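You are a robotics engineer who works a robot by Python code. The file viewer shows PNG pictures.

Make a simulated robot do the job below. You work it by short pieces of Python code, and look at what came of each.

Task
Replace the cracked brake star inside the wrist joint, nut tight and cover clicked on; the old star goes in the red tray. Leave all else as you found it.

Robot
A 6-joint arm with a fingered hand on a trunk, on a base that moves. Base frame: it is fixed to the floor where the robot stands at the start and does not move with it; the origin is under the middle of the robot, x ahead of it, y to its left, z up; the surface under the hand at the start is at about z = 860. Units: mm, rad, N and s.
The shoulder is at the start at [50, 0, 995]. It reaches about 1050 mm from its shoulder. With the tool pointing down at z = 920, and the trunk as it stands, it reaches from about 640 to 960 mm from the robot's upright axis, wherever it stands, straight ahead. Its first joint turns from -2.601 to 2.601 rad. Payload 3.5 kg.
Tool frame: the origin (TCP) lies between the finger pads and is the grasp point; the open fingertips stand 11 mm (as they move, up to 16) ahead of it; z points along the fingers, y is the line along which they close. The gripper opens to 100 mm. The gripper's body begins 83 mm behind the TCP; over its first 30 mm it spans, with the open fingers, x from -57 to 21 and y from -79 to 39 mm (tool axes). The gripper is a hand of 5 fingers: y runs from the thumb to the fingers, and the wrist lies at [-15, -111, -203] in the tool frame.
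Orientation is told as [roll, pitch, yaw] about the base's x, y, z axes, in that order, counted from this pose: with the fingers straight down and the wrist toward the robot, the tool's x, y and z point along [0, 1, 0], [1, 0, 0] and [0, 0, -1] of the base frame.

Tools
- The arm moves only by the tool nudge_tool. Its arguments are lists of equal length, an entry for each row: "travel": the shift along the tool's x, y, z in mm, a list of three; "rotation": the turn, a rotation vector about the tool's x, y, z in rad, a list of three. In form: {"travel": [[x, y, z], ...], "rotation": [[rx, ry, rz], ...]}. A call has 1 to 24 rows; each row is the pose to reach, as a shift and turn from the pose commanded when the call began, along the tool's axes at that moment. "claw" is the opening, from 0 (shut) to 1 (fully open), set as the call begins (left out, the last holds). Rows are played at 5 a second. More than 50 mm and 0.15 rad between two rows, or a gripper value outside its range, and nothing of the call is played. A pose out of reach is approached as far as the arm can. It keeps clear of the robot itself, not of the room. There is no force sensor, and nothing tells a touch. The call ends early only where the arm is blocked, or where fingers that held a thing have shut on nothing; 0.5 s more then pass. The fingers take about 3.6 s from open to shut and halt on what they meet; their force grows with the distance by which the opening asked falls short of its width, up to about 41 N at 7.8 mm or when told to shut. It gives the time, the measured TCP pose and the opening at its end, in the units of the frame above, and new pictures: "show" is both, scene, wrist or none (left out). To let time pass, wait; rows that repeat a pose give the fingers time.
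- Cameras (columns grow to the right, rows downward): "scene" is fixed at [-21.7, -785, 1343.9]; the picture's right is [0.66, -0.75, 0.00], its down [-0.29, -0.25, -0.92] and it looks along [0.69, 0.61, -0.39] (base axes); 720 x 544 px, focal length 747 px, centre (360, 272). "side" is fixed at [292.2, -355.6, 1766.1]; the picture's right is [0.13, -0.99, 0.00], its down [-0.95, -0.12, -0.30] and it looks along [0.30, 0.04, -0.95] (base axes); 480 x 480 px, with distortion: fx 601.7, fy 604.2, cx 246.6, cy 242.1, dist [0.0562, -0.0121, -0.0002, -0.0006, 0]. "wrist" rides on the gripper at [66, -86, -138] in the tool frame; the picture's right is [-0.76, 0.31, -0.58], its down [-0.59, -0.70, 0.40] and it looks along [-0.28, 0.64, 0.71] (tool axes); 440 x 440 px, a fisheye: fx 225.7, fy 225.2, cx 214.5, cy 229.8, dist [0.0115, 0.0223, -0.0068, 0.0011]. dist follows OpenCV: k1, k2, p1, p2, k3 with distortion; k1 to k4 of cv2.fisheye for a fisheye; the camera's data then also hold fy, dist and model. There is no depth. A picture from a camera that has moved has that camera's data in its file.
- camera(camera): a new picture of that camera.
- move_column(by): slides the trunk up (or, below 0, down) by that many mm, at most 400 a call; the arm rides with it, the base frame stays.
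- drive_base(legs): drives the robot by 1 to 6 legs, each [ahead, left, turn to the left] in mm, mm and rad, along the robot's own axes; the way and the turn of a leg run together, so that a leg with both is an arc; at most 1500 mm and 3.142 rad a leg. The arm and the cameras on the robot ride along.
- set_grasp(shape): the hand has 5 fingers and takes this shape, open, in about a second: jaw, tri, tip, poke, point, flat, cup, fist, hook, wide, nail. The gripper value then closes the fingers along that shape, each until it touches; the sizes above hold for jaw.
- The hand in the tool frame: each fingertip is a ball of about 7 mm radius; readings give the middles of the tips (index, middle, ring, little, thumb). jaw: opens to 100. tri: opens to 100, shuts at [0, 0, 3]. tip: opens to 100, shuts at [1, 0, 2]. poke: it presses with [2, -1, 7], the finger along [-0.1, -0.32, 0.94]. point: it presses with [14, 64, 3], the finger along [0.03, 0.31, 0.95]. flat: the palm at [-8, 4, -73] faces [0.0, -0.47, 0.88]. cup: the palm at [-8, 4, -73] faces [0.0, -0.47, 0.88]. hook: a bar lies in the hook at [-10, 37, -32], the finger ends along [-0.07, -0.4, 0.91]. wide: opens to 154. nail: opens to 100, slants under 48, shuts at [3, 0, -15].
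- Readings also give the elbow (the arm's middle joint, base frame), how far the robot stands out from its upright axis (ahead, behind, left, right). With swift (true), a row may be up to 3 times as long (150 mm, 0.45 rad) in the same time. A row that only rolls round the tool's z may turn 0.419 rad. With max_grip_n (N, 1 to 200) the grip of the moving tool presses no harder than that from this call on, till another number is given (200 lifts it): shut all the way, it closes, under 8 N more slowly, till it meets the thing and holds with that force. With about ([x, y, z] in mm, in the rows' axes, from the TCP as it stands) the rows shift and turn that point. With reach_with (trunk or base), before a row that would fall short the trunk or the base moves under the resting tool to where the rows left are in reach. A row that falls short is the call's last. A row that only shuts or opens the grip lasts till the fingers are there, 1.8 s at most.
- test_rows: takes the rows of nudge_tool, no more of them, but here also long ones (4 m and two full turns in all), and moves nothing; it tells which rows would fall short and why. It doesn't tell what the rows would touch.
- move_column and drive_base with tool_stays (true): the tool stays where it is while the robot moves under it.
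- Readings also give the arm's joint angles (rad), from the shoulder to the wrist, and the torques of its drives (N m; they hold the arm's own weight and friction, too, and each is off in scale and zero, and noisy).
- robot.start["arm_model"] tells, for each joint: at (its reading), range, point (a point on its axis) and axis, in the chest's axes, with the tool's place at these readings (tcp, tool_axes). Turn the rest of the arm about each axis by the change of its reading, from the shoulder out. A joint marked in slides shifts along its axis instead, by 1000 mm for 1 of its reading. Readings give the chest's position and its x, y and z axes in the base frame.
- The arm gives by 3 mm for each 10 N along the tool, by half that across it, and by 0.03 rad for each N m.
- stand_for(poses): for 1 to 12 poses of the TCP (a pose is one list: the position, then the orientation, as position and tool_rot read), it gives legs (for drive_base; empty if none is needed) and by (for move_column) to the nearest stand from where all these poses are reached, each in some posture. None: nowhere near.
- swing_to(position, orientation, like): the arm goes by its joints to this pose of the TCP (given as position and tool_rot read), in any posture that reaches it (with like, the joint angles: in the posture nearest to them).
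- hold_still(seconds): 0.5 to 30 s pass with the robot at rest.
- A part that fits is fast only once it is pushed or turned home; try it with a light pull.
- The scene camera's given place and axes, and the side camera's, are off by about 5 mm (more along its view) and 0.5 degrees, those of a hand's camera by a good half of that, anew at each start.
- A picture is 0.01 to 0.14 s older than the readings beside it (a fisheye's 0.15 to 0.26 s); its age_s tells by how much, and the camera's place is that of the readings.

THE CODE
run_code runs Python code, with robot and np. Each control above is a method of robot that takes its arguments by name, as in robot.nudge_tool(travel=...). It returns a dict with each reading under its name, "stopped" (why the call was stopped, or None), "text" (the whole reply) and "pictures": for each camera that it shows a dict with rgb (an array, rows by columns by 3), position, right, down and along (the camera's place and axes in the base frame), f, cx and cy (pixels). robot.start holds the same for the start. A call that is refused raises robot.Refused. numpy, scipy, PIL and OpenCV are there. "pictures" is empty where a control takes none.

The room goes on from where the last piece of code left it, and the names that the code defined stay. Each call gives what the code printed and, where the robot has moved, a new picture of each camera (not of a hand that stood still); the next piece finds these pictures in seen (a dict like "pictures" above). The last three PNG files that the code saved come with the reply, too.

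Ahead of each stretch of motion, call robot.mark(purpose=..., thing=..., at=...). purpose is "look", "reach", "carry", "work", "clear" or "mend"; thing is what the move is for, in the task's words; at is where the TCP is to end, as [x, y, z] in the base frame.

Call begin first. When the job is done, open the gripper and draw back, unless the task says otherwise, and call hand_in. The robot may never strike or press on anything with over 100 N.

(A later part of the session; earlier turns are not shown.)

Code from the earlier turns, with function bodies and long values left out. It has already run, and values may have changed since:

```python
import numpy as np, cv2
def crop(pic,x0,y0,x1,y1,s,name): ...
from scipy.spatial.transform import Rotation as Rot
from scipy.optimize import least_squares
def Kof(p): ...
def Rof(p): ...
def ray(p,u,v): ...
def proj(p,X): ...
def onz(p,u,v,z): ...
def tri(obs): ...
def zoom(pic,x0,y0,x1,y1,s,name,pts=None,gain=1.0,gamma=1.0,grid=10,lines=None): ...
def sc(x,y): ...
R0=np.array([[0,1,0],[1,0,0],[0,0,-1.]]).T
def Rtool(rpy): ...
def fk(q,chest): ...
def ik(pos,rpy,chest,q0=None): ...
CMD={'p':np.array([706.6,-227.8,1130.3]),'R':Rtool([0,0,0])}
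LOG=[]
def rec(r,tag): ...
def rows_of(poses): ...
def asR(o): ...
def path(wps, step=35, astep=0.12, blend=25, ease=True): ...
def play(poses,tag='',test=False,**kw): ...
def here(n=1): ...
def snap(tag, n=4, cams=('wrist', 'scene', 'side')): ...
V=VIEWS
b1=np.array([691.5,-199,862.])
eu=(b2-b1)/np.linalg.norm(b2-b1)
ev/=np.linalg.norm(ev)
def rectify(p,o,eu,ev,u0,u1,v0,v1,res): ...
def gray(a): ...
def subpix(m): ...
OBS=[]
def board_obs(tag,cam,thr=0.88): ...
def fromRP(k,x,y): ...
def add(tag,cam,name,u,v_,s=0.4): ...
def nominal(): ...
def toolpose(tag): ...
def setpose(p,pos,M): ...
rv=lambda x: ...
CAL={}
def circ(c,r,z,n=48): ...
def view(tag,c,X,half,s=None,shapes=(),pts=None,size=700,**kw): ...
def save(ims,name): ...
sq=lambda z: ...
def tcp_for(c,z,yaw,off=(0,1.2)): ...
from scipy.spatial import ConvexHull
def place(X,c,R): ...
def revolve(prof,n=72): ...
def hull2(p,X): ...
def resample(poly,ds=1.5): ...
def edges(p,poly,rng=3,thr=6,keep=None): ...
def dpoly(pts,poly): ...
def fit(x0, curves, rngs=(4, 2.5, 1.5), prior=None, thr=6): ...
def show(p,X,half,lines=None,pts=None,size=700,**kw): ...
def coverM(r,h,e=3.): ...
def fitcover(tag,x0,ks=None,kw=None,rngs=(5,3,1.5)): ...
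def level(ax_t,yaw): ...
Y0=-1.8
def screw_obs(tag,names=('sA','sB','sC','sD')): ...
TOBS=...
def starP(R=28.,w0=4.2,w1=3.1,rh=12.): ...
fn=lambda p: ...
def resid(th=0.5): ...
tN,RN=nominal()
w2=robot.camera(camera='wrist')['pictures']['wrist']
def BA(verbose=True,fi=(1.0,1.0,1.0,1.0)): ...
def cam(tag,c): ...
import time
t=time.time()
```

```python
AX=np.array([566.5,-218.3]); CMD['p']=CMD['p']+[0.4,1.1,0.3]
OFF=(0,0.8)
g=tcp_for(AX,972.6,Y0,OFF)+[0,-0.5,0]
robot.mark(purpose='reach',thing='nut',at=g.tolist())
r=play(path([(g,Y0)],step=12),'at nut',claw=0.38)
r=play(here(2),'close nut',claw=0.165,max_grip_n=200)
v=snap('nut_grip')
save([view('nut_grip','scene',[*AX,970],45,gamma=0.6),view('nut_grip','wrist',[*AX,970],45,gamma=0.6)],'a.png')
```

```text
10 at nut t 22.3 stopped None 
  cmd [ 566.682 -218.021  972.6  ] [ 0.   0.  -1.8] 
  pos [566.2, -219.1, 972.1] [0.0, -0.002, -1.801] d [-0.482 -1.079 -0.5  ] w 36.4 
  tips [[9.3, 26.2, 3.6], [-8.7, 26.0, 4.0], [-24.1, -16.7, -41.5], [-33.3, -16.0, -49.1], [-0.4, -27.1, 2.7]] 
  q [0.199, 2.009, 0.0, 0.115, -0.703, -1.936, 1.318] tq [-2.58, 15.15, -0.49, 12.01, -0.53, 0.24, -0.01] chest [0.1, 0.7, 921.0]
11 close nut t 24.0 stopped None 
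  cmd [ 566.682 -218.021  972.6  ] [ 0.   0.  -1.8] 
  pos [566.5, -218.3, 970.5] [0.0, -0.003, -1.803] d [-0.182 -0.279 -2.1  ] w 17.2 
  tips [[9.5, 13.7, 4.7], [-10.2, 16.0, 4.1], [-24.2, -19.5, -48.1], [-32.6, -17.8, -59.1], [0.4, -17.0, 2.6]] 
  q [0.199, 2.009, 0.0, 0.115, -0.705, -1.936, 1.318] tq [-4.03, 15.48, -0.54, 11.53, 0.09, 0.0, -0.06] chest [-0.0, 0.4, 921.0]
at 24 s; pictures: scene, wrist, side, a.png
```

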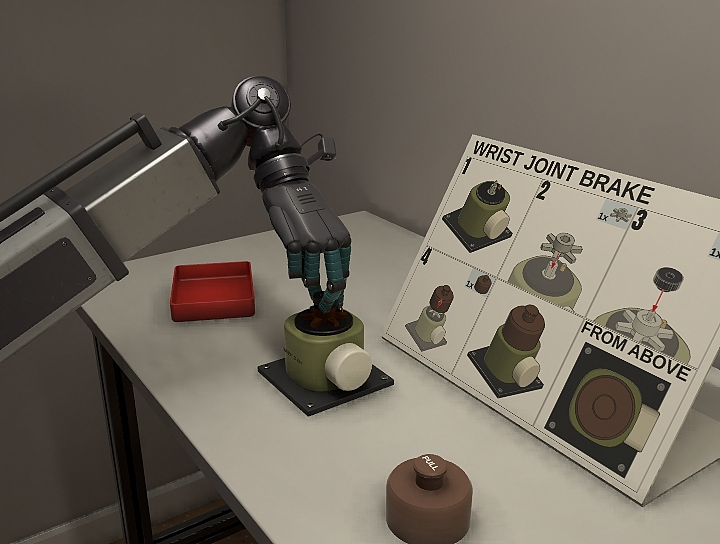

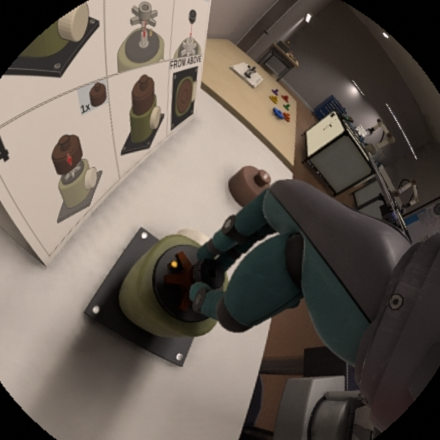

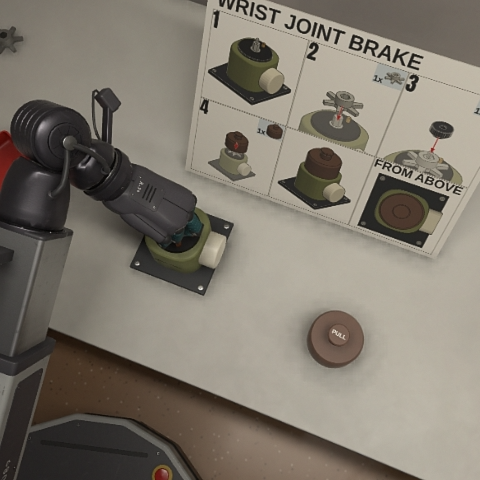

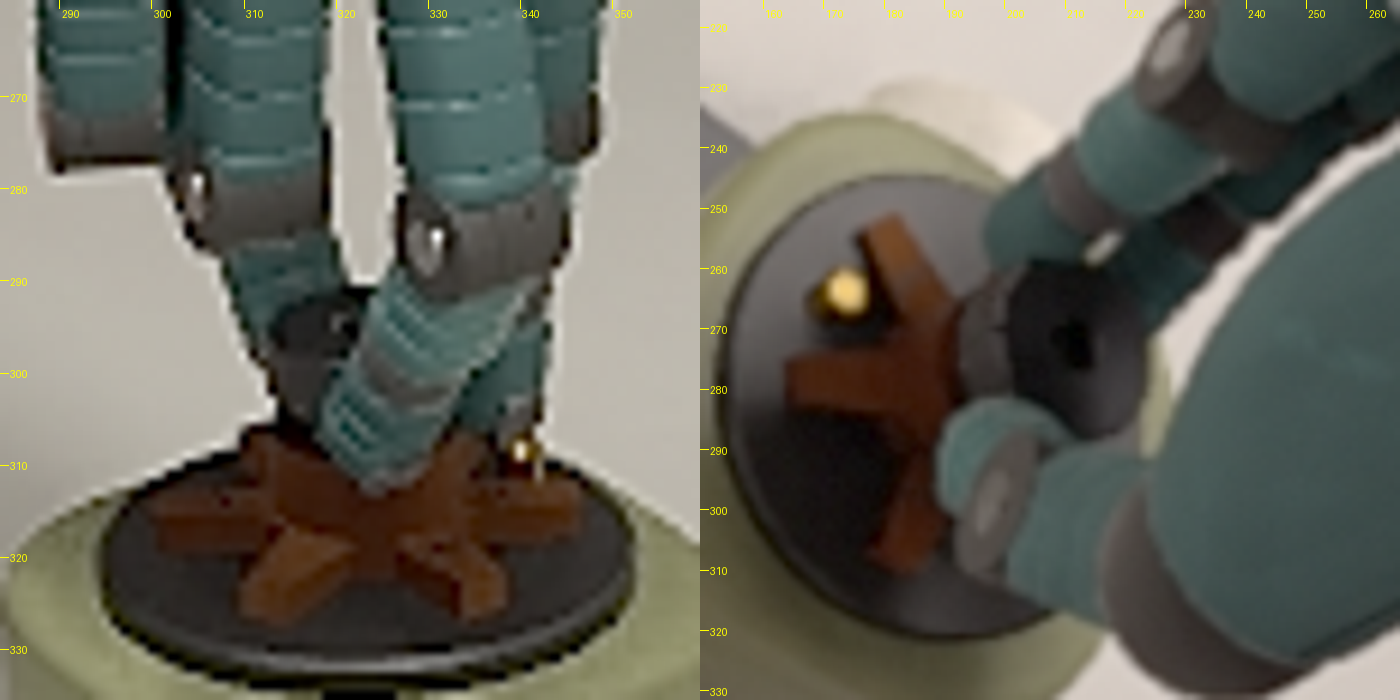

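```python
def loc(tag,quiet=False):
    # the hand's pose from the board and the screws in its own picture
    OBS[:]=[o for o in OBS if o[0]!=tag]; CAL['T'].pop(tag,None)
    n=board_obs(tag,'wrist'); sg=screw_obs(tag)
    L=[o for o in OBS if o[0]==tag and o[1]=='wrist' and o[2] in CAL['X']]; p0,R0_=toolpose(tag)
    def f(x):
        p=p0+x[:3]; R=rv(x[3:])@R0_; c=setpose({**V[tag]['wrist'],**CAL['I']},p+R@CAL['tw'],CAL['Rw']@R.T)
        e=((proj(c,[CAL['X'][o[2]] for o in L])-[o[3:5] for o in L])/0.2).ravel() if L else []
        return np.r_[e,x[:3]/0.8,x[3:]/0.003]
    s=least_squares(f,np.zeros(6),loss='soft_l1',x_scale='jac'); p=p0+s.x[:3]; R=rv(s.x[3:])@R0_; CAL['T'][tag]=(p,R)
    if not quiet: print('loc',tag,len(L),'p',p,'-meas',s.x[:3],s.x[3:]*1e3,'-cmd',p-V[tag]['cp'],Rot.from_matrix(R@V[tag]['cR'].T).as_rotvec()*1e3)
    return p,R
p,R=loc('nut_grip')
tips=np.array(V['nut_grip']['r']['fingertips'])[[0,1,4]]@R.T+p; print(tips,np.linalg.norm(tips[:,:2]-AX,axis=1)); print('nut top in tool',R.T@(np.array([*AX,975])-p))
sh=[circ(AX,12,975),circ(AX,12,964)]
save([view('nut_grip','scene',[*AX,970],35,gamma=0.6,shapes=sh,pts=tips),view('nut_grip','wrist',[*AX,970],35,gamma=0.6,shapes=sh,pts=tips)],'a.png')
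```

```text
loc nut_grip 15 p [ 566.921 -217.522  972.333] -meas [0.23  1.034 1.758] [ 4.603  3.465 -0.59 ] -cmd [ 0.24   0.499 -0.267] [ 1.346  4.513 -4.087]
[[ 572.976 -233.041  967.584]
 [ 553.281 -230.725  968.276]
 [ 571.229 -201.072  969.735]] [16.101 18.142 17.866]
nut top in tool [-0.243  0.853 -2.666]
at 24 s; pictures: a.png
```

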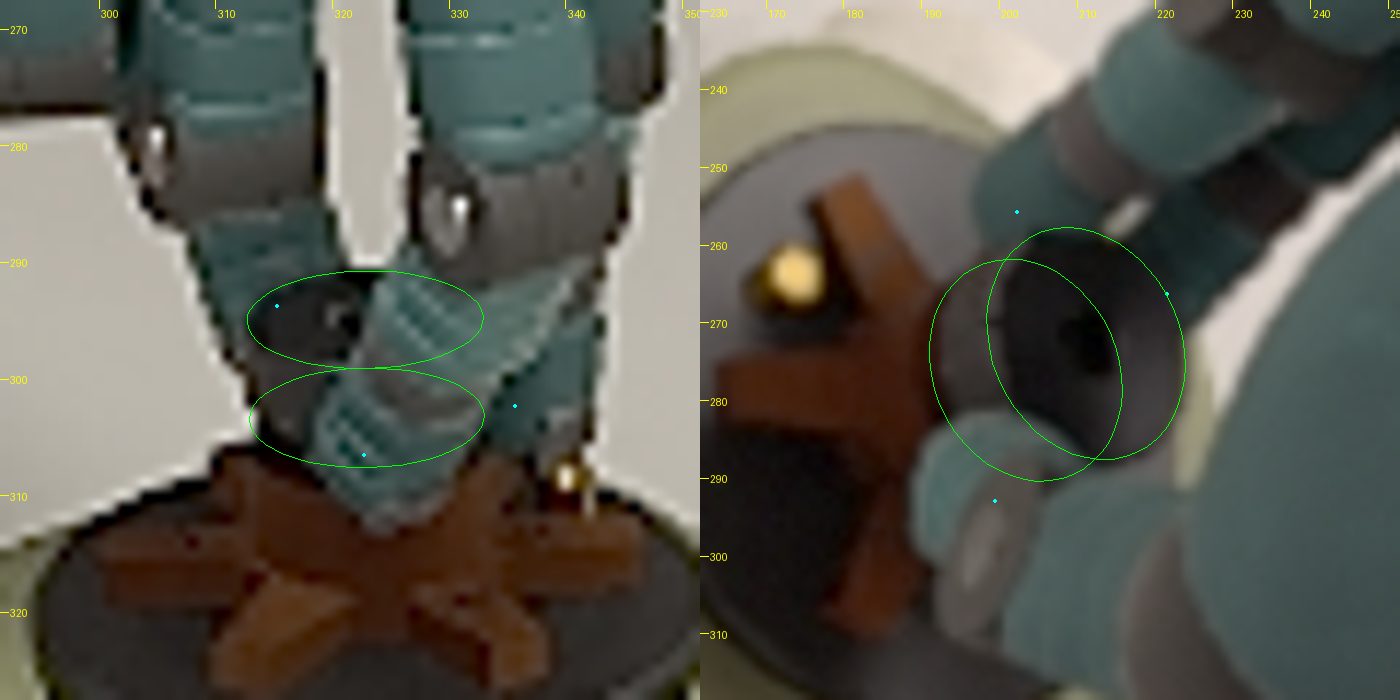

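```python
Y1=1.0
def corr(yaw): return np.array([0,np.interp(yaw,[-1.8,-0.7,1.0],[-0.5,0,0.3]),0])
def yawnow(): return Rot.from_matrix(CMD['R']@R0.T).as_euler('xyz')[2]
def turn(y1,z1,off=None,da=0.145):
    off=OFF if off is None else off
    y0=yawnow(); z0=CMD['p'][2]; n=int(np.ceil(abs(y1-y0)/da+1)); w=np.ones(n); w[0]=w[-1]=0.5; ts=np.cumsum(w)/w.sum()
    return [(tcp_for(AX,z0+(z1-z0)*t,y0+(y1-y0)*t,off)+corr(y0+(y1-y0)*t),asR(y0+(y1-y0)*t)) for t in ts]
pp=turn(Y1,973.8); print(len(pp),play(pp,test=True))
robot.mark(purpose='work',thing='nut',at=pp[-1][0].tolist())
r=play(pp,'unscrew 1')
v=snap('un1'); p,R=loc('un1')
save([view('un1','scene',[*AX,970],40,gamma=0.6,shapes=sh),view('un1','wrist',[*AX,970],40,gamma=0.6,shapes=sh)],'a.png')
```

```text
21 would fall short: row 18, 19, 20, 21 (row 18: the arm would meet the robot's body; short by 0.0 mm and 0.087 rad; the last pose is in reach with the trunk moved by 250.0 mm; with reach_with the robot looks for a place from which the rows are in reach)
fingertips at the last pose, as now bent (base frame): [[566.0, -203.0, 968.0], [582.0, -211.0, 968.0], [576.0, -248.0, 1021.0], [583.0, -252.0, 1031.0], [557.0, -234.0, 970.0]]
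12 unscrew 1 t 28.1 stopped None 
  cmd [ 566.068 -218.673  973.8  ] [0. 0. 1.] 
  pos [566.4, -218.4, 974.3] [-0.003, -0.002, 0.563] d [0.332 0.273 0.5  ] w 18.4 
  tips [[9.5, 13.7, 4.7], [-8.9, 15.5, 4.5], [-22.5, -19.3, -53.6], [-31.7, -17.3, -61.3], [1.7, -18.6, 3.5]] 
  q [0.593, 2.026, 0.0, 0.099, 0.59, -1.705, -0.981] tq [-2.59, 15.55, -0.68, 14.68, 0.81, 0.93, -0.13] chest [-0.2, 0.5, 921.0]
loc un1 7 p [ 569.154 -218.12   973.881] -meas [ 2.934  0.604 -0.283] [ 1.966  2.393 -4.156] -cmd [3.086 0.553 0.081] [   1.135   -0.401 -440.644]
at 28 s; pictures: scene, wrist, side, a.png
```

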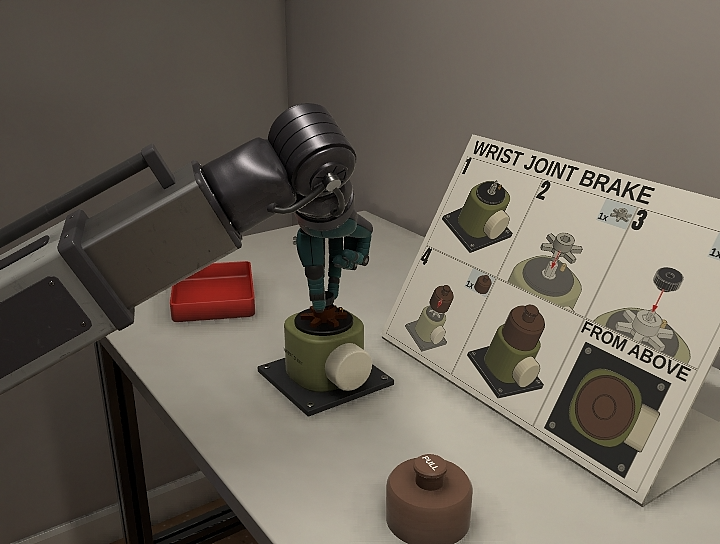

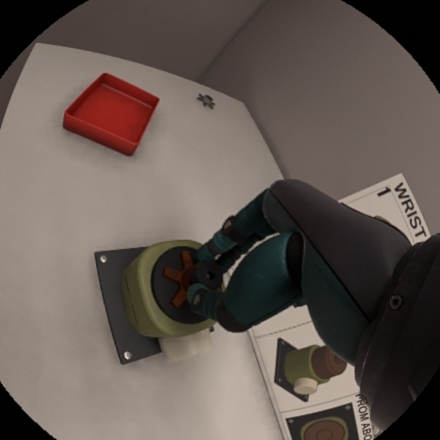

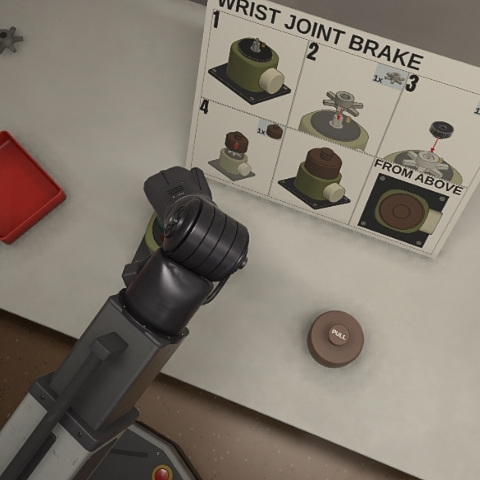

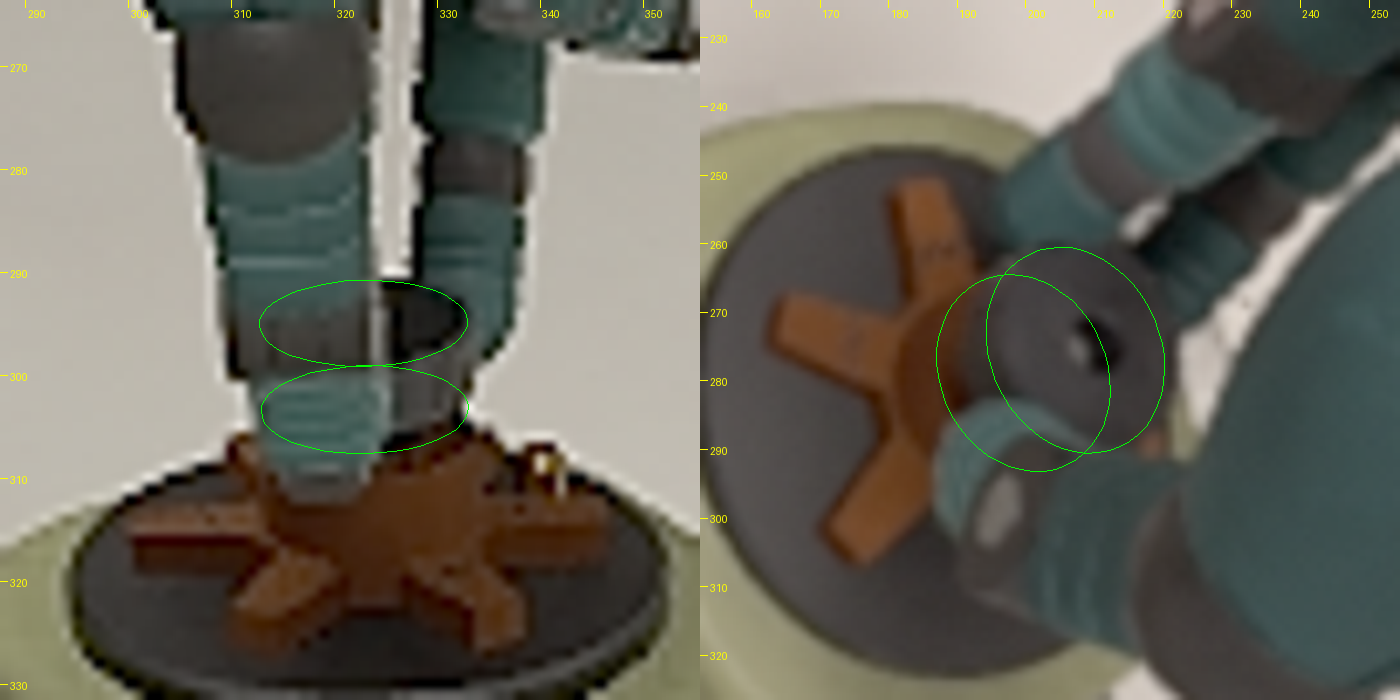

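```python
print(LOG[-1]['r']['text'])
import re,ast
def tipsat(t,q):
    s=robot.test_rows(travel=[list(map(float,t))],rotation=[list(map(float,q))])['text']
    return np.array(ast.literal_eval(re.search(r'\(base frame\): (\[\[.*\]\])',s).group(1)))
def cmdpose():
    A=np.array([(tipsat(e*900,[0,0,0])-tipsat(-e*900,[0,0,0])).mean(0)/1800 for e in np.eye(3)]).T
    u,s,vt=np.linalg.svd(A); R=u@vt
    p=np.mean([tipsat([0,0,0],q).mean(0) for q in([0,0,0],[np.pi,0,0],[0,np.pi,0],[0,0,np.pi])],0)
    return p,R
p,R=cmdpose(); print(p,Rot.from_matrix(R@R0.T).as_euler('xyz'),'row 18:',pp[17][0])
print([o for o in OBS if o[0]=='un1']); resid()
```

```text
time: 28.1
position: [566.4, -218.4, 974.3]
tool_rot: [-0.003, -0.002, 0.563]
grip_width: 18.4
shape: tri
fingertips: [[9.5, 13.7, 4.7], [-8.9, 15.5, 4.5], [-22.5, -19.3, -53.6], [-31.7, -17.3, -61.3], [1.7, -18.6, 3.5]]
joint angles: [0.593, 2.026, 0.0, 0.099, 0.59, -1.705, -0.981]
joint torques: [-2.59, 15.55, -0.68, 14.68, 0.81, 0.93, -0.13]
elbow: [407.4, -239.6, 1132.0]
out of reach, approached as far as the arm can: row 18 (row 18: the arm would meet the robot's body; short by 0.0 mm and 0.087 rad)
joints allow a turn about the tool's z of: [2.443, 0.0]
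trunk travel left (down, up): [-415.0, 295.0]
robot x, y, heading: [-0.3, -1.2, -0.002]
stands out: [619.0, 310.0, 310.0, 350.0]
chest position: [-0.2, 0.5, 921.0]
chest axes: [[1.0, 0.0, 0.001], [0.0, 1.0, -0.0001], [-0.001, 0.0001, 1.0]]
[ 565.8 -219.   972.5] [-0.    -0.001  0.562] row 18: [ 565.863 -218.546  973.65 ]
[('un1', 'wrist', 'B4', np.float64(383.6093102642163), np.float64(194.24227722149817), 0.3), ('un1', 'wrist', 'B19', np.float64(281.9139400182335), np.float64(341.6201223458088), 0.3), ('un1', 'wrist', 'B20', np.float64(278.720181686327), np.float64(377.1321472680406), 0.3), ('un1', 'wrist', 'B21', np.float64(301.77310918508897), np.float64(397.4547534738281), 0.3), ('un1', 'wrist', 'B25', np.float64(291.16491599605445), np.float64(420.53685227138817), 0.3), ('un1', 'wrist', 'sA', np.float64(102.46323871360312), np.float64(259.7800389394253), 0.3), ('un1', 'wrist', 'sB', np.float64(125.82336567690629), np.float64(354.9151994200807), 0.3)]
('over2', 'side', 'knob') [-0.497  0.103]
('start', 'wrist', 'knob') [-0.485 -0.254]
('nut_grip', 'wrist', 'sA') [1.082 0.083]
('un1', 'wrist', 'sA') [ 0.115 -0.709]
('un1', 'wrist', 'sB') [0.964 0.123]
at 28 s; pictures: scene, wrist, side
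```

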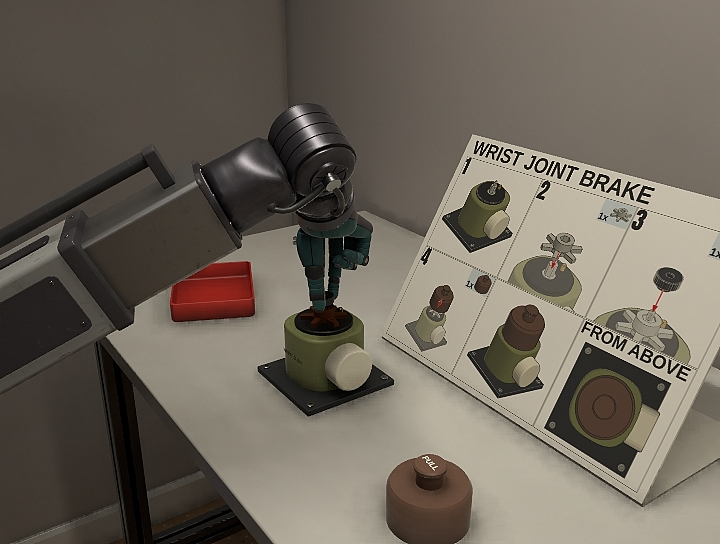

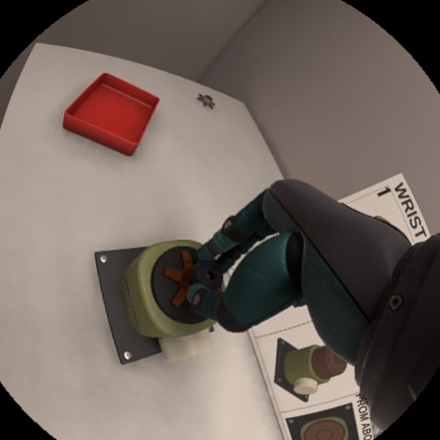

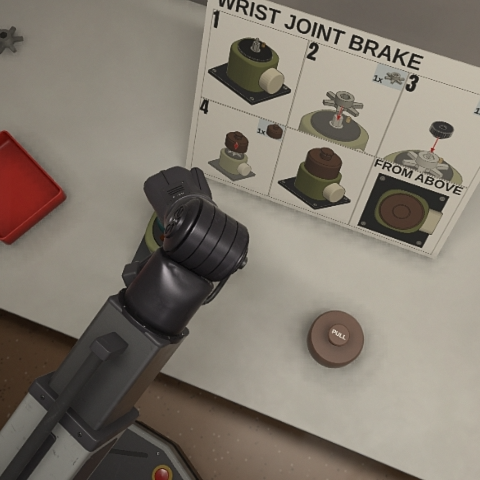

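```python
CMD['p']=pp[17][0].copy(); CMD['R']=asR(0.563); V['un1']['cp']=CMD['p'].copy(); V['un1']['cR']=CMD['R'].copy()
_play=play
def play(poses,tag='',test=False,**kw):
    t=_play(poses,test=True)
    if test: return t
    if not t.startswith('every row is in reach'): raise RuntimeError(t)
    return _play(poses,tag,**kw)
def plateM(h,z0,z1,a): return np.array([[*(AX+rv([0,0,a])[:2,:2]@[sx*h,sy*h]),z] for sx in(1,-1) for sy in(1,-1) for z in(z0,z1)])
from matplotlib.path import Path as MP
HAND=MP([(176,290),(186,252),(200,228),(222,205),(275,172),(440,200),(440,440),(350,440),(320,330),(240,350),(178,342)])
free=lambda u,v: not HAND.contains_point((u,v))
def notbody(p):
    H=MP(hull2(p,revolve([(56,866),(56,940),(42,982)])+[*AX,0])); 
    a=np.radians(-104); B=MP(hull2(p,revolve([(34,875),(34,935)])+[AX[0]+52*np.cos(a),AX[1]+52*np.sin(a),0]))
    return lambda u,v: not H.contains_point((u,v)) and not B.contains_point((u,v)) and (p.get('model')!='fisheye' or free(u,v))
cl=[cam('over_nut','scene'),cam('cover_rel','side'),cam('over2','wrist'),cam('over_nut','wrist'),cam('cover_grip','wrist')]
xp,E=fit([61,861,869,np.radians(-13.9)],[(p,(lambda x,p=p:hull2(p,plateM(*x))),notbody(p)) for p in cl],rngs=(2,1.5))
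PL=plateM(*xp)
discM=lambda x:revolve([(x[0],x[1]),(x[0],x[2]-0.7),(x[0]-0.7,x[2])])+[x[3],x[4],0]
cl=[cam('over_nut','scene'),cam('cover_rel','side'),cam('over_nut','wrist')]
xd,E=fit([35,939,943,*AX],[(p,(lambda x,p=p:hull2(p,discM(x))),k) for p,k in zip(cl,(lambda u,v:v>313,None,free))],rngs=(2,1.5))
DM=discM(xd)
def loc(tag,quiet=False,disc=True,mask=None):
    OBS[:]=[o for o in OBS if o[0]!=tag]; CAL['T'].pop(tag,None)
    n=board_obs(tag,'wrist')
    L=[o for o in OBS if o[0]==tag and o[1]=='wrist' and o[2] in CAL['X']]; p0,R0_=toolpose(tag)
    def cx(x):
        p=p0+x[:3]; R=rv(x[3:])@R0_; return setpose({**V[tag]['wrist'],**CAL['I']},p+R@CAL['tw'],CAL['Rw']@R.T)
    x=np.zeros(6); inside=lambda u,v: np.hypot(u-214,v-230)<235 and 4<u<435 and 4<v<435 and (mask is None or mask(u,v))
    for rg in(3.5,1.5):
        c=cx(x); nb=notbody(c); E1=edges(c,hull2(c,PL),rg,12,lambda u,v:nb(u,v) and inside(u,v)); E2=edges(c,hull2(c,DM),rg,12,lambda u,v:disc and free(u,v) and inside(u,v))
        def f(x):
            c=cx(x); e=((proj(c,[CAL['X'][o[2]] for o in L])-[o[3:5] for o in L])/0.25).ravel() if L else []
            return np.r_[e,dpoly(E1,hull2(c,PL))/0.6,dpoly(E2,hull2(c,DM))/0.4,x[:3]/0.8,x[3:]/0.003]
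        s=least_squares(f,x,loss='soft_l1',x_scale='jac'); x=s.x
    p=p0+s.x[:3]; R=rv(s.x[3:])@R0_; CAL['T'][tag]=(p,R)
    if not quiet: print('loc',tag,len(L),len(E1),len(E2),'p',p,'-meas',s.x[:3],s.x[3:]*1e3,'-cmd',p-V[tag]['cp'],Rot.from_matrix(R@V[tag]['cR'].T).as_rotvec()*1e3)
    return p,R
for t in('over_nut','nut_grip','un1'): p,R=loc(t); print('  nut top in tool',R.T@(np.array([*AX,975])-p))
save([view('nut_grip','wrist',[*AX,970],30,gamma=0.6,shapes=sh,pts=[[*AX,975]]),view('un1','wrist',[*AX,970],30,gamma=0.6,shapes=sh,pts=[[*AX,975]])],'a.png')
save([view('over_nut','scene',[*AX,968],20,gamma=0.6),view('un1','scene',[*AX,968],20,gamma=0.6)],'b.png')
```

```text
Traceback (most recent call last):
  File "code26", line 10, in <module>
    from matplotlib.path import Path as MP
ModuleNotFoundError: No module named 'matplotlib'
at 28 s; pictures: none, as the robot has not moved
```

```python
class MP:
    def __init__(s,p): s.p=np.array(p,np.float32)
    def contains_point(s,q): return cv2.pointPolygonTest(s.p,(float(q[0]),float(q[1])),False)>=0
HAND=MP([(176,290),(186,252),(200,228),(222,205),(275,172),(440,200),(440,440),(350,440),(320,330),(240,350),(178,342)])
free=lambda u,v: not HAND.contains_point((u,v))
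def notbody(p):
    H=MP(hull2(p,revolve([(54,866),(54,940),(42,982)])+[*AX,0])); 
    a=np.radians(-104); B=MP(hull2(p,revolve([(32,875),(32,935)])+[AX[0]+52*np.cos(a),AX[1]+52*np.sin(a),0]))
    return lambda u,v: not H.contains_point((u,v)) and not B.contains_point((u,v)) and (p.get('model')!='fisheye' or free(u,v))
cl=[cam('over_nut','scene'),cam('cover_rel','side'),cam('over2','wrist'),cam('over_nut','wrist'),cam('cover_grip','wrist')]
xp,E=fit([61,861,869,np.radians(-13.9)],[(p,(lambda x,p=p:hull2(p,plateM(*x))),notbody(p)) for p in cl],rngs=(2,1.5))
PL=plateM(*xp)
discM=lambda x:revolve([(x[0],x[1]),(x[0],x[2]-0.7),(x[0]-0.7,x[2])])+[x[3],x[4],0]
cl=[cam('over_nut','scene'),cam('cover_rel','side'),cam('over_nut','wrist')]
xd,E=fit([35,939,943,*AX],[(p,(lambda x,p=p:hull2(p,discM(x))),k) for p,k in zip(cl,(lambda u,v:v>313,None,free))],rngs=(2,1.5))
DM=discM(xd)
def loc(tag,quiet=False,disc=True,mask=None):
    OBS[:]=[o for o in OBS if o[0]!=tag]; CAL['T'].pop(tag,None)
    n=board_obs(tag,'wrist')
    L=[o for o in OBS if o[0]==tag and o[1]=='wrist' and o[2] in CAL['X']]; p0,R0_=toolpose(tag)
    def cx(x):
        p=p0+x[:3]; R=rv(x[3:])@R0_; return setpose({**V[tag]['wrist'],**CAL['I']},p+R@CAL['tw'],CAL['Rw']@R.T)
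    x=np.zeros(6); inside=lambda u,v: np.hypot(u-214,v-230)<235 and 4<u<435 and 4<v<435 and (mask is None or mask(u,v))
    for rg in(3.5,1.5):
        c=cx(x); nb=notbody(c); E1=edges(c,hull2(c,PL),rg,12,lambda u,v:nb(u,v) and inside(u,v)); E2=edges(c,hull2(c,DM),rg,12,lambda u,v:disc and free(u,v) and inside(u,v))
        def f(x):
            c=cx(x); e=((proj(c,[CAL['X'][o[2]] for o in L])-[o[3:5] for o in L])/0.25).ravel() if L else []
            return np.r_[e,dpoly(E1,hull2(c,PL))/0.6,dpoly(E2,hull2(c,DM))/0.4,x[:3]/0.8,x[3:]/0.003]
        s=least_squares(f,x,loss='soft_l1',x_scale='jac'); x=s.x
    p=p0+s.x[:3]; R=rv(s.x[3:])@R0_; CAL['T'][tag]=(p,R)
    if not quiet: print('loc',tag,len(L),len(E1),len(E2),'p',p,'-meas',s.x[:3],s.x[3:]*1e3,'-cmd',p-V[tag]['cp'],Rot.from_matrix(R@V[tag]['cR'].T).as_rotvec()*1e3)
    return p,R
PL=np.vstack([a+(b-a)*t for a in PL for b in PL if np.linalg.norm(a-b)<124 for t in np.linspace(0,1,9)[:5]])
for t in('over_nut','nut_grip','un1'): p,R=loc(t); print('  nut top in tool',R.T@(np.array([*AX,975])-p))
save([view('nut_grip','wrist',[*AX,970],30,gamma=0.6,shapes=sh,pts=[[*AX,975]]),view('un1','wrist',[*AX,970],30,gamma=0.6,shapes=sh,pts=[[*AX,975]])],'a.png')
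save([view('over_nut','scene',[*AX,968],20,gamma=0.6),view('un1','scene',[*AX,968],20,gamma=0.6)],'b.png')
```

```text
fit [ 63.329 863.757 864.793  -0.243] n [123, 113, 136, 103, 160] med 0.4181953835403418
fit [  35.793  939.109  942.452  567.437 -217.956] n [61, 102, 85] med 0.1149558762044254
loc over_nut 14 136 86 p [ 566.537 -217.447 1008.971] -meas [ 0.009 -0.279  2.003] [-6.91   2.652  6.944] -cmd [0.364 1.634 0.971] [-10.52    3.839   1.807]
  nut top in tool [ 0.202  0.461 33.978]
loc nut_grip 13 145 74 p [ 567.657 -217.695  970.42 ] -meas [ 0.955  0.901 -0.17 ] [-4.387  7.299 -3.266] -cmd [ 0.975  0.326 -2.18 ] [-7.629  8.397 -6.819]
  nut top in tool [-1.013  0.902 -4.565]
loc un1 5 121 75 p [ 568.029 -217.404  972.447] -meas [ 1.809  1.32  -1.717] [-4.524 -4.314 -3.108] -cmd [ 2.166  1.142 -1.203] [-5.477 -7.338 -2.588]
  nut top in tool [ 0.032 -1.763 -2.559]
at 28 s; pictures: a.png, b.png
```

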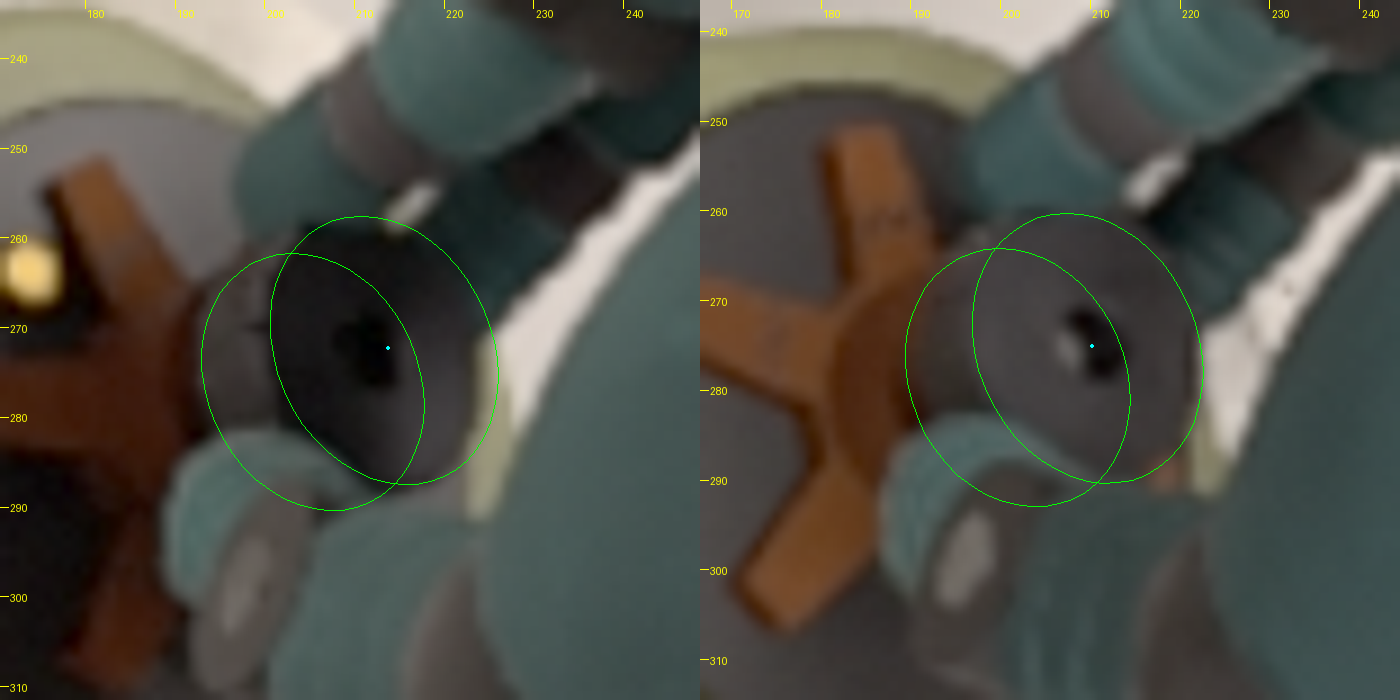

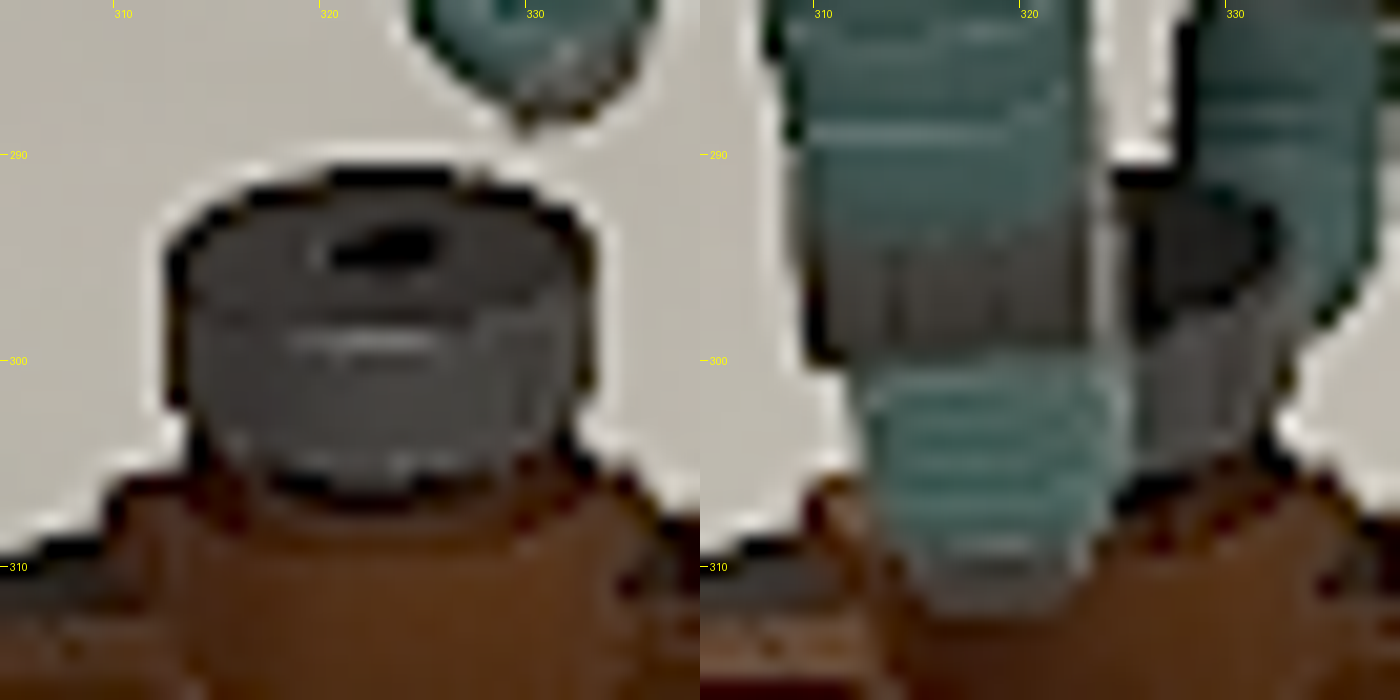

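```python
def hull2(p,X):
    d=X-p['position']; m=d.mean(0); m/=np.linalg.norm(m); a=np.cross(m,[0.3,0.5,0.1]); a/=np.linalg.norm(a); b=np.cross(m,a)
    h=ConvexHull(np.stack([d@a,d@b],1)/(d@m)[:,None]).vertices; H=X[np.r_[h,h[0]]]
    L=np.linalg.norm(np.diff(H,axis=0),axis=1)
    if L.max()>8:
        H=np.vstack([H[i]+(H[i+1]-H[i])*np.linspace(0,1,12 if L[i]>8 else 1,endpoint=False)[:,None] for i in range(len(L))]+[H[-1:]])
    return proj(p,H)
OBS[:]=[o for o in OBS if o[2][0]=='B' or o[2] in('knob','star')]
for n in('sA','sB','sC','sD'): CAL['X'].pop(n,None)
# joint model: x, y, angle, plate half, plate z0, z1, disc r, z0, z1
CAL['J']=np.array([*AX,np.radians(-13.9),61.3,861,869,35.5,939,942.5])
def JM(j):
    Rz=rv([0,0,j[2]])[:2,:2]
    return (np.array([[*(j[:2]+Rz@[sx*j[3],sy*j[3]]),z] for sx in(1,-1) for sy in(1,-1) for z in j[4:6]]),revolve([(j[6],j[7]),(j[6],j[8])],48)+[j[0],j[1],0])
insideW=lambda u,v: np.hypot(u-214,v-230)<235 and 4<u<435 and 4<v<435
EV=[('over_nut','scene',0,None),('over_nut','scene',1,lambda u,v:v>313),('cover_rel','side',0,None),('cover_rel','side',1,None)]
EV+=[(t,'wrist',0,None) for t in('start','over1','over2','cover_grip','cover_up','over_nut','nut_grip','un1')]+[(t,'wrist',1,None) for t in('over_nut','nut_grip','un1')]
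def getE(t,c,k,keep,p=None,rg=2):
    p=cam(t,c) if p is None else p; nb=notbody(p)
    return edges(p,hull2(p,JM(CAL['J'])[k]),rg,12,lambda u,v:(k==1 or nb(u,v)) and (c!='wrist' or (free(u,v) and insideW(u,v))) and (keep is None or keep(u,v)))
def BA(verbose=True,rg=2):
    tags=sorted({o[0] for o in OBS if o[1]=='wrist'}|{o[0] for o in TOBS}); names=sorted({o[2] for o in OBS if sum(1 for a in OBS if a[2]==o[2])>1})
    tN,RN=nominal(); TP={t:toolpose(t) for t in tags}; EE=[getE(*e,rg=rg)[::2] for e in EV]; J0=CAL['J'].copy()
    X0=np.array([CAL['X'][n] if n in CAL['X'] else tri([(cam(o[0],o[1]),o[3],o[4]) for o in OBS if o[2]==n])[0] for n in names]); ni={n:i for i,n in enumerate(names)}
    G={}
    for o in OBS:
        if o[2] in ni: G.setdefault((o[0],o[1]),[]).append(o)
    N0=34; bi=[ni[n] for n in names if n[0]=='B']; en=np.cross(eu,ev); R_={c:Rof(V['start'][c]) for c in('scene','side')}
    def unpack(x):
        C={c:setpose(V['start'][c],V['start'][c]['position']+x[6*i:6*i+3],rv(x[6*i+3:6*i+6])@R_[c]) for i,c in enumerate(('scene','side'))}
        tw=tN+x[12:15]; Rw=rv(x[15:18])@RN; T={}
        I=dict(f=225.7+x[18],fy=225.2+x[19],cx=214.5+x[20],cy=229.8+x[21])
        for i,t in enumerate(tags):
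            d=x[N0+6*i:N0+6+6*i]; T[t]=(TP[t][0]+d[:3],rv(d[3:])@TP[t][1])
        return C,tw,Rw,T,X0+x[N0+6*len(tags):].reshape(-1,3),I,J0+x[25:34]
    def f(x,parts=False):
        C,tw,Rw,T,X,I,J=unpack(x); res=[]; pr={}; M=JM(J)
        cam=lambda t,c: C[c] if c!='wrist' else setpose({**V[t]['wrist'],**I},T[t][0]+T[t][1]@tw,Rw@T[t][1].T)
        for (t,c),L in G.items():
            e=(proj(cam(t,c),X[[ni[o[2]] for o in L]])-[[o[3],o[4]] for o in L]); pr[(t,c)]=float(np.sqrt((e**2).mean()).round(2)); res.append((e/np.array([o[5] for o in L])[:,None]).ravel())
        for (t,c,k,_),e in zip(EV,EE):
            d=dpoly(e,hull2(cam(t,c),M[k])); res.append(d/0.5); pr[(t,c,'e%d'%k)]=(len(d),float(np.median(d).round(2)),float(np.median(abs(d)).round(2))) if len(d) else 0
        for t,c,i,u,v_ in TOBS:
            e=proj(cam(t,c),T[t][0]+T[t][1]@np.array(V[t]['r']['fingertips'][i]))[0]-[u,v_]; res.append(e/1.2)
        for n in names:
            if n in('knob','nut','stud'): res.append((J[:2]-X[ni[n],:2])/0.15)
        Bq=X[bi]-b1; res.append((Bq@en-x[22]-x[23]*(Bq@eu)-x[24]*(Bq@ev))/0.1)
        res+= [x[0:3]/4,x[3:6]/0.007,x[6:9]/4,x[9:12]/0.007,x[12:15]/2.5,x[15:18]/0.004,x[18:22]/0.5,x[25:34]/5]
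        for i in range(len(tags)): res+=[x[N0+6*i:N0+3+6*i]/0.6,x[N0+3+6*i:N0+6+6*i]/0.002]
        return pr if parts else np.concatenate(res)
    x0=np.zeros(N0+6*len(tags)+3*len(names)); s=least_squares(f,x0,loss='soft_l1',f_scale=2.0,x_scale='jac',max_nfev=25)
    C,tw,Rw,T,X,I,J=unpack(s.x); CAL['T'].update(T); CAL.update(C=C,tw=tw,Rw=Rw,I=I,J=J,X={n:X[ni[n]] for n in names})
    print('cost',s.cost,'cams',s.x[:18].reshape(3,6)*[1,1,1,1e3,1e3,1e3],'intr',s.x[18:22],'J',J); 
    if verbose:
        print(f(s.x,True))
        for t in T:
            p,R=T[t]; p1,R1=TP[t]
            print(t,'BA-meas',p-p1,Rot.from_matrix(R@R1.T).as_rotvec()*1e3,' BA-cmd',p-V[t]['cp'],Rot.from_matrix(R@V[t]['cR'].T).as_rotvec()*1e3)
    for n in names:
        if n[0]!='B': print(n,X[ni[n]])
add('over_nut','scene','nut',323,294.5); add('cover_rel','side','nut',174,220.9,0.3); add('over_nut','wrist','nut',185.8,283.2); add('nut_grip','wrist','nut',211.1,272.4)
t=time.time(); BA(False,3.5); BA(True,1.5); print(time.time()-t)
```

```text
cost 208.33334922880886 cams [[ 8.004  2.127  0.837  2.337 -3.816  3.307]
 [ 2.77  -0.628 -2.586 -7.974  0.793 -0.015]
 [ 0.61   0.496 -1.315 -2.301 -3.621  2.357]] intr [-0.032  0.173 -0.171 -0.489] J [ 566.506 -219.055   -0.245   61.848  861.886  868.195   35.499  939.21   943.832]
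knob [ 566.477 -219.077  999.221]
nut [ 566.592 -219.049  974.598]
star [896.751 142.869 877.422]
cost 102.61295564397889 cams [[ 7.483  1.801  0.475  1.941 -3.937  3.13 ]
 [ 2.774 -1.127 -2.408 -7.875  1.31   0.01 ]
 [ 0.598  0.471 -1.264 -2.097 -3.313  2.138]] intr [-0.002  0.187 -0.146 -0.439] J [ 566.538 -219.044   -0.245   61.938  861.626  867.947   35.55   938.986  943.259]
{('over2', 'side'): 0.12, ('over2', 'scene'): 0.14, ('start', 'wrist'): 0.1, ('over1', 'wrist'): 0.08, ('over2', 'wrist'): 0.11, ('cover_grip', 'wrist'): 0.07, ('cover_up', 'wrist'): 0.07, ('cover_low', 'wrist'): 0.09, ('over_nut', 'wrist'): 0.12, ('nut_grip', 'wrist'): 0.16, ('un1', 'wrist'): 0.09, ('over_nut', 'scene'): 0.36, ('cover_rel', 'side'): 0.06, ('over_nut', 'scene', 'e0'): (64, 0.03, 0.08), ('over_nut', 'scene', 'e1'): (30, -0.01, 0.15), ('cover_rel', 'side', 'e0'): (56, 0.06, 0.1), ('cover_rel', 'side', 'e1'): (51, 0.01, 0.09), ('start', 'wrist', 'e0'): (57, -0.0, 0.07), ('over1', 'wrist', 'e0'): (60, -0.01, 0.1), ('over2', 'wrist', 'e0'): (68, 0.01, 0.08), ('cover_grip', 'wrist', 'e0'): (79, -0.0, 0.1), ('cover_up', 'wrist', 'e0'): (69, 0.02, 0.1), ('over_nut', 'wrist', 'e0'): (69, -0.03, 0.07), ('nut_grip', 'wrist', 'e0'): (74, -0.03, 0.08), ('un1', 'wrist', 'e0'): (64, -0.05, 0.08), ('over_nut', 'wrist', 'e1'): (43, -0.06, 0.12), ('nut_grip', 'wrist', 'e1'): (37, -0.03, 0.13), ('un1', 'wrist', 'e1'): (38, 0.04, 0.07)}
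cover_grip BA-meas [ 0.507 -0.339 -0.144] [ 1.274 -0.25  -0.174]  BA-cmd [ 1.04   0.454 -1.746] [-1.477  2.076 -3.514]
cover_low BA-meas [-0.504 -0.335 -0.192] [-0.309  1.238 -0.705]  BA-cmd [-0.237  0.881  0.381] [ 2.984 -2.294 -1.809]
cover_up BA-meas [-0.469  0.118  0.288] [-0.472 -0.011  0.03 ]  BA-cmd [ 1.057  0.646 -1.211] [-1.057  0.515 -3.029]
nut_grip BA-meas [0.397 0.367 0.932] [0.379 0.798 0.342]  BA-cmd [ 0.418 -0.208 -1.078] [-2.854  1.899 -3.219]
over1 BA-meas [-0.803  0.275 -0.893] [ 0.871  1.543 -0.995]  BA-cmd [-0.214  1.161  0.21 ] [ 0.257  1.988 -3.745]
over2 BA-meas [0.071 0.549 0.405] [-0.329 -0.355  0.004]  BA-cmd [0.48  1.161 1.412] [-1.021  0.056 -3.157]
over_nut BA-meas [-0.542 -1.251  2.871] [-3.723 -1.016 10.905]  BA-cmd [-0.186  0.662  1.839] [-7.326  0.172  5.764]
start BA-meas [ 0.401  0.087 -0.603] [-0.392 -0.786 -1.05 ]  BA-cmd [-0.256  0.15  -0.32 ] [-0.33  -1.941 -1.108]
un1 BA-meas [ 0.669  0.18  -1.233] [-0.427 -0.317 -1.173]  BA-cmd [ 1.026  0.002 -0.719] [-1.376 -3.343 -0.658]
knob [ 566.505 -219.063  998.964]
nut [ 566.623 -219.043  974.337]
star [897.15  143.232 877.245]
65.18503451347351
at 28 s; pictures: none, as the robot has not moved
```

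```python
import inspect
LOOSE={'over_nut':8,'over1':2.5,'over2':1.5,'cover_low':1.5}
_tp=toolpose
def BA(verbose=True,rg=1.5):
    tags=sorted({o[0] for o in OBS if o[1]=='wrist'}|{o[0] for o in TOBS}); names=sorted({o[2] for o in OBS if sum(1 for a in OBS if a[2]==o[2])>1})
    tN,RN=nominal(); TP={t:toolpose(t) for t in tags}; EE=[getE(*e,rg=rg)[::2] for e in EV]; J0=CAL['J'].copy()
    X0=np.array([CAL['X'][n] if n in CAL['X'] else tri([(cam(o[0],o[1]),o[3],o[4]) for o in OBS if o[2]==n])[0] for n in names]); ni={n:i for i,n in enumerate(names)}
    G={}
    for o in OBS:
        if o[2] in ni: G.setdefault((o[0],o[1]),[]).append(o)
    N0=34; bi=[ni[n] for n in names if n[0]=='B']; en=np.cross(eu,ev); R_={c:Rof(V['start'][c]) for c in('scene','side')}
    def unpack(x):
        C={c:setpose(V['start'][c],V['start'][c]['position']+x[6*i:6*i+3],rv(x[6*i+3:6*i+6])@R_[c]) for i,c in enumerate(('scene','side'))}
        tw=tN+x[12:15]; Rw=rv(x[15:18])@RN; T={}
        I=dict(f=225.7+x[18],fy=225.2+x[19],cx=214.5+x[20],cy=229.8+x[21])
        for i,t in enumerate(tags):
            d=x[N0+6*i:N0+6+6*i]; T[t]=(TP[t][0]+d[:3],rv(d[3:])@TP[t][1])
        return C,tw,Rw,T,X0+x[N0+6*len(tags):].reshape(-1,3),I,J0+x[25:34]
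    def f(x,parts=False):
        C,tw,Rw,T,X,I,J=unpack(x); res=[]; pr={}; M=JM(J)
        cam=lambda t,c: C[c] if c!='wrist' else setpose({**V[t]['wrist'],**I},T[t][0]+T[t][1]@tw,Rw@T[t][1].T)
        for (t,c),L in G.items():
            e=(proj(cam(t,c),X[[ni[o[2]] for o in L]])-[[o[3],o[4]] for o in L]); res.append((e/np.array([o[5] for o in L])[:,None]).ravel())
        for (t,c,k,_),e in zip(EV,EE):
            d=dpoly(e,hull2(cam(t,c),M[k])); res.append(d/0.5)
        for t,c,i,u,v_ in TOBS:
            Tt=TP[t] if (c=='scene' and t in LOOSE) else T[t]
            e=proj(cam(t,c),Tt[0]+Tt[1]@np.array(V[t]['r']['fingertips'][i]))[0]-[u,v_]; res.append(e/1.2)
        for n in names:
            if n in('knob','nut','stud'): res.append((J[:2]-X[ni[n],:2])/0.15)
        Bq=X[bi]-b1; res.append((Bq@en-x[22]-x[23]*(Bq@eu)-x[24]*(Bq@ev))/0.1)
        res+= [x[0:3]/4,x[3:6]/0.007,x[6:9]/4,x[9:12]/0.007,x[12:15]/2.5,x[15:18]/0.004,x[18:22]/0.5,x[25:34]/5]
        for i,t in enumerate(tags): k=LOOSE.get(t,1); res+=[x[N0+6*i:N0+3+6*i]/(0.45*k),x[N0+3+6*i:N0+6+6*i]/(0.001*k)]
        return np.concatenate(res)
    x0=np.zeros(N0+6*len(tags)+3*len(names)); s=least_squares(f,x0,x_scale='jac',max_nfev=5); s=least_squares(f,s.x,loss='soft_l1',f_scale=1.0,x_scale='jac',max_nfev=6)
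    C,tw,Rw,T,X,I,J=unpack(s.x); CAL['T'].update(T); CAL.update(C=C,tw=tw,Rw=Rw,I=I,J=J,X={n:X[ni[n]] for n in names})
    print('cost',s.cost,'cams',s.x[:18].reshape(3,6)*[1,1,1,1e3,1e3,1e3],'intr',s.x[18:22],'J',J); 
    if verbose:
        for t in T:
            p,R=T[t]; p1,R1=TP[t]
            print(t,'BA-meas',p-p1,Rot.from_matrix(R@R1.T).as_rotvec()*1e3,' BA-cmd',p-V[t]['cp'],Rot.from_matrix(R@V[t]['cR'].T).as_rotvec()*1e3)
    for n in names:
        if n[0]!='B': print(n,X[ni[n]])
BA()
def loc(tag,quiet=False,disc=True,mask=None,k=1):
    OBS[:]=[o for o in OBS if not(o[0]==tag and o[2][0]=='B')]; CAL['T'].pop(tag,None)
    n=board_obs(tag,'wrist')
    L=[o for o in OBS if o[0]==tag and o[1]=='wrist' and o[2] in CAL['X']]; p0,R0_=toolpose(tag); M=JM(CAL['J'])
    def cx(x):
        p=p0+x[:3]; R=rv(x[3:])@R0_; return setpose({**V[tag]['wrist'],**CAL['I']},p+R@CAL['tw'],CAL['Rw']@R.T)
    x=np.zeros(6)
    for rg in(3.5,1.5):
        c=cx(x); E1=getE(tag,'wrist',0,mask,c,rg); E2=getE(tag,'wrist',1,mask,c,rg) if disc else np.zeros((0,2))
        def f(x):
            c=cx(x); e=((proj(c,[CAL['X'][o[2]] for o in L])-[o[3:5] for o in L])/0.25).ravel() if L else []
            return np.r_[e,dpoly(E1,hull2(c,M[0]))/0.5,dpoly(E2,hull2(c,M[1]))/0.4,x[:3]/(0.6*k),x[3:]/(0.0015*k)]
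        s=least_squares(f,x,loss='soft_l1',x_scale='jac'); x=s.x
    p=p0+s.x[:3]; R=rv(s.x[3:])@R0_; CAL['T'][tag]=(p,R)
    if not quiet: print('loc',tag,len(L),len(E1),len(E2),'p',p,'-meas',s.x[:3],s.x[3:]*1e3,'-cmd',p-V[tag]['cp'],Rot.from_matrix(R@V[tag]['cR'].T).as_rotvec()*1e3)
    return p,R
```

```text
cost 1301.762569026368 cams [[ 2.187 -0.484  0.178 -0.154 -2.145  2.238]
 [ 2.911  0.037  1.379 -5.279 -0.001  0.122]
 [-0.033  0.123 -0.241 -0.255 -0.361  0.02 ]] intr [ 0.08  -0.001 -0.077  0.052] J [ 566.486 -218.976   -0.245   61.991  861.391  867.649   35.6    938.684  942.041]
cover_grip BA-meas [ 0.121 -0.116  0.281] [-0.615 -0.632 -0.043]  BA-cmd [ 0.654  0.677 -1.322] [-3.365  1.691 -3.386]
cover_low BA-meas [-0.003 -0.065  0.056] [-0.209 -0.195 -0.168]  BA-cmd [0.264 1.151 0.628] [ 3.086 -3.725 -1.27 ]
cover_up BA-meas [-0.001 -0.132  0.253] [-0.576 -0.17  -0.09 ]  BA-cmd [ 1.525  0.396 -1.245] [-1.16   0.356 -3.149]
nut_grip BA-meas [-0.019 -0.067  0.217] [-0.373 -0.016 -0.018]  BA-cmd [ 0.002 -0.641 -1.793] [-3.605  1.084 -3.581]
over1 BA-meas [-0.091 -0.09   0.01 ] [-0.304  0.249 -0.296]  BA-cmd [0.498 0.796 1.113] [-0.916  0.692 -3.047]
over2 BA-meas [ 0.058 -0.047  0.342] [-0.482 -0.468  0.002]  BA-cmd [0.467 0.565 1.348] [-1.174 -0.057 -3.159]
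over_nut BA-meas [-0.051 -0.335  0.758] [-2.386  0.164  0.046]  BA-cmd [ 0.304  1.578 -0.274] [-5.985  1.375 -5.093]
start BA-meas [ 0.187 -0.068  0.208] [-0.266 -0.469  0.256]  BA-cmd [-0.47  -0.005  0.492] [-0.204 -1.625  0.199]
un1 BA-meas [0.186 0.029 0.211] [ 0.018 -0.675  0.113]  BA-cmd [ 0.543 -0.149  0.725] [-0.929 -3.702  0.627]
knob [ 566.477 -219.047  998.834]
nut [ 566.597 -219.012  974.091]
star [896.876 143.599 877.288]
at 28 s; pictures: none, as the robot has not moved
```

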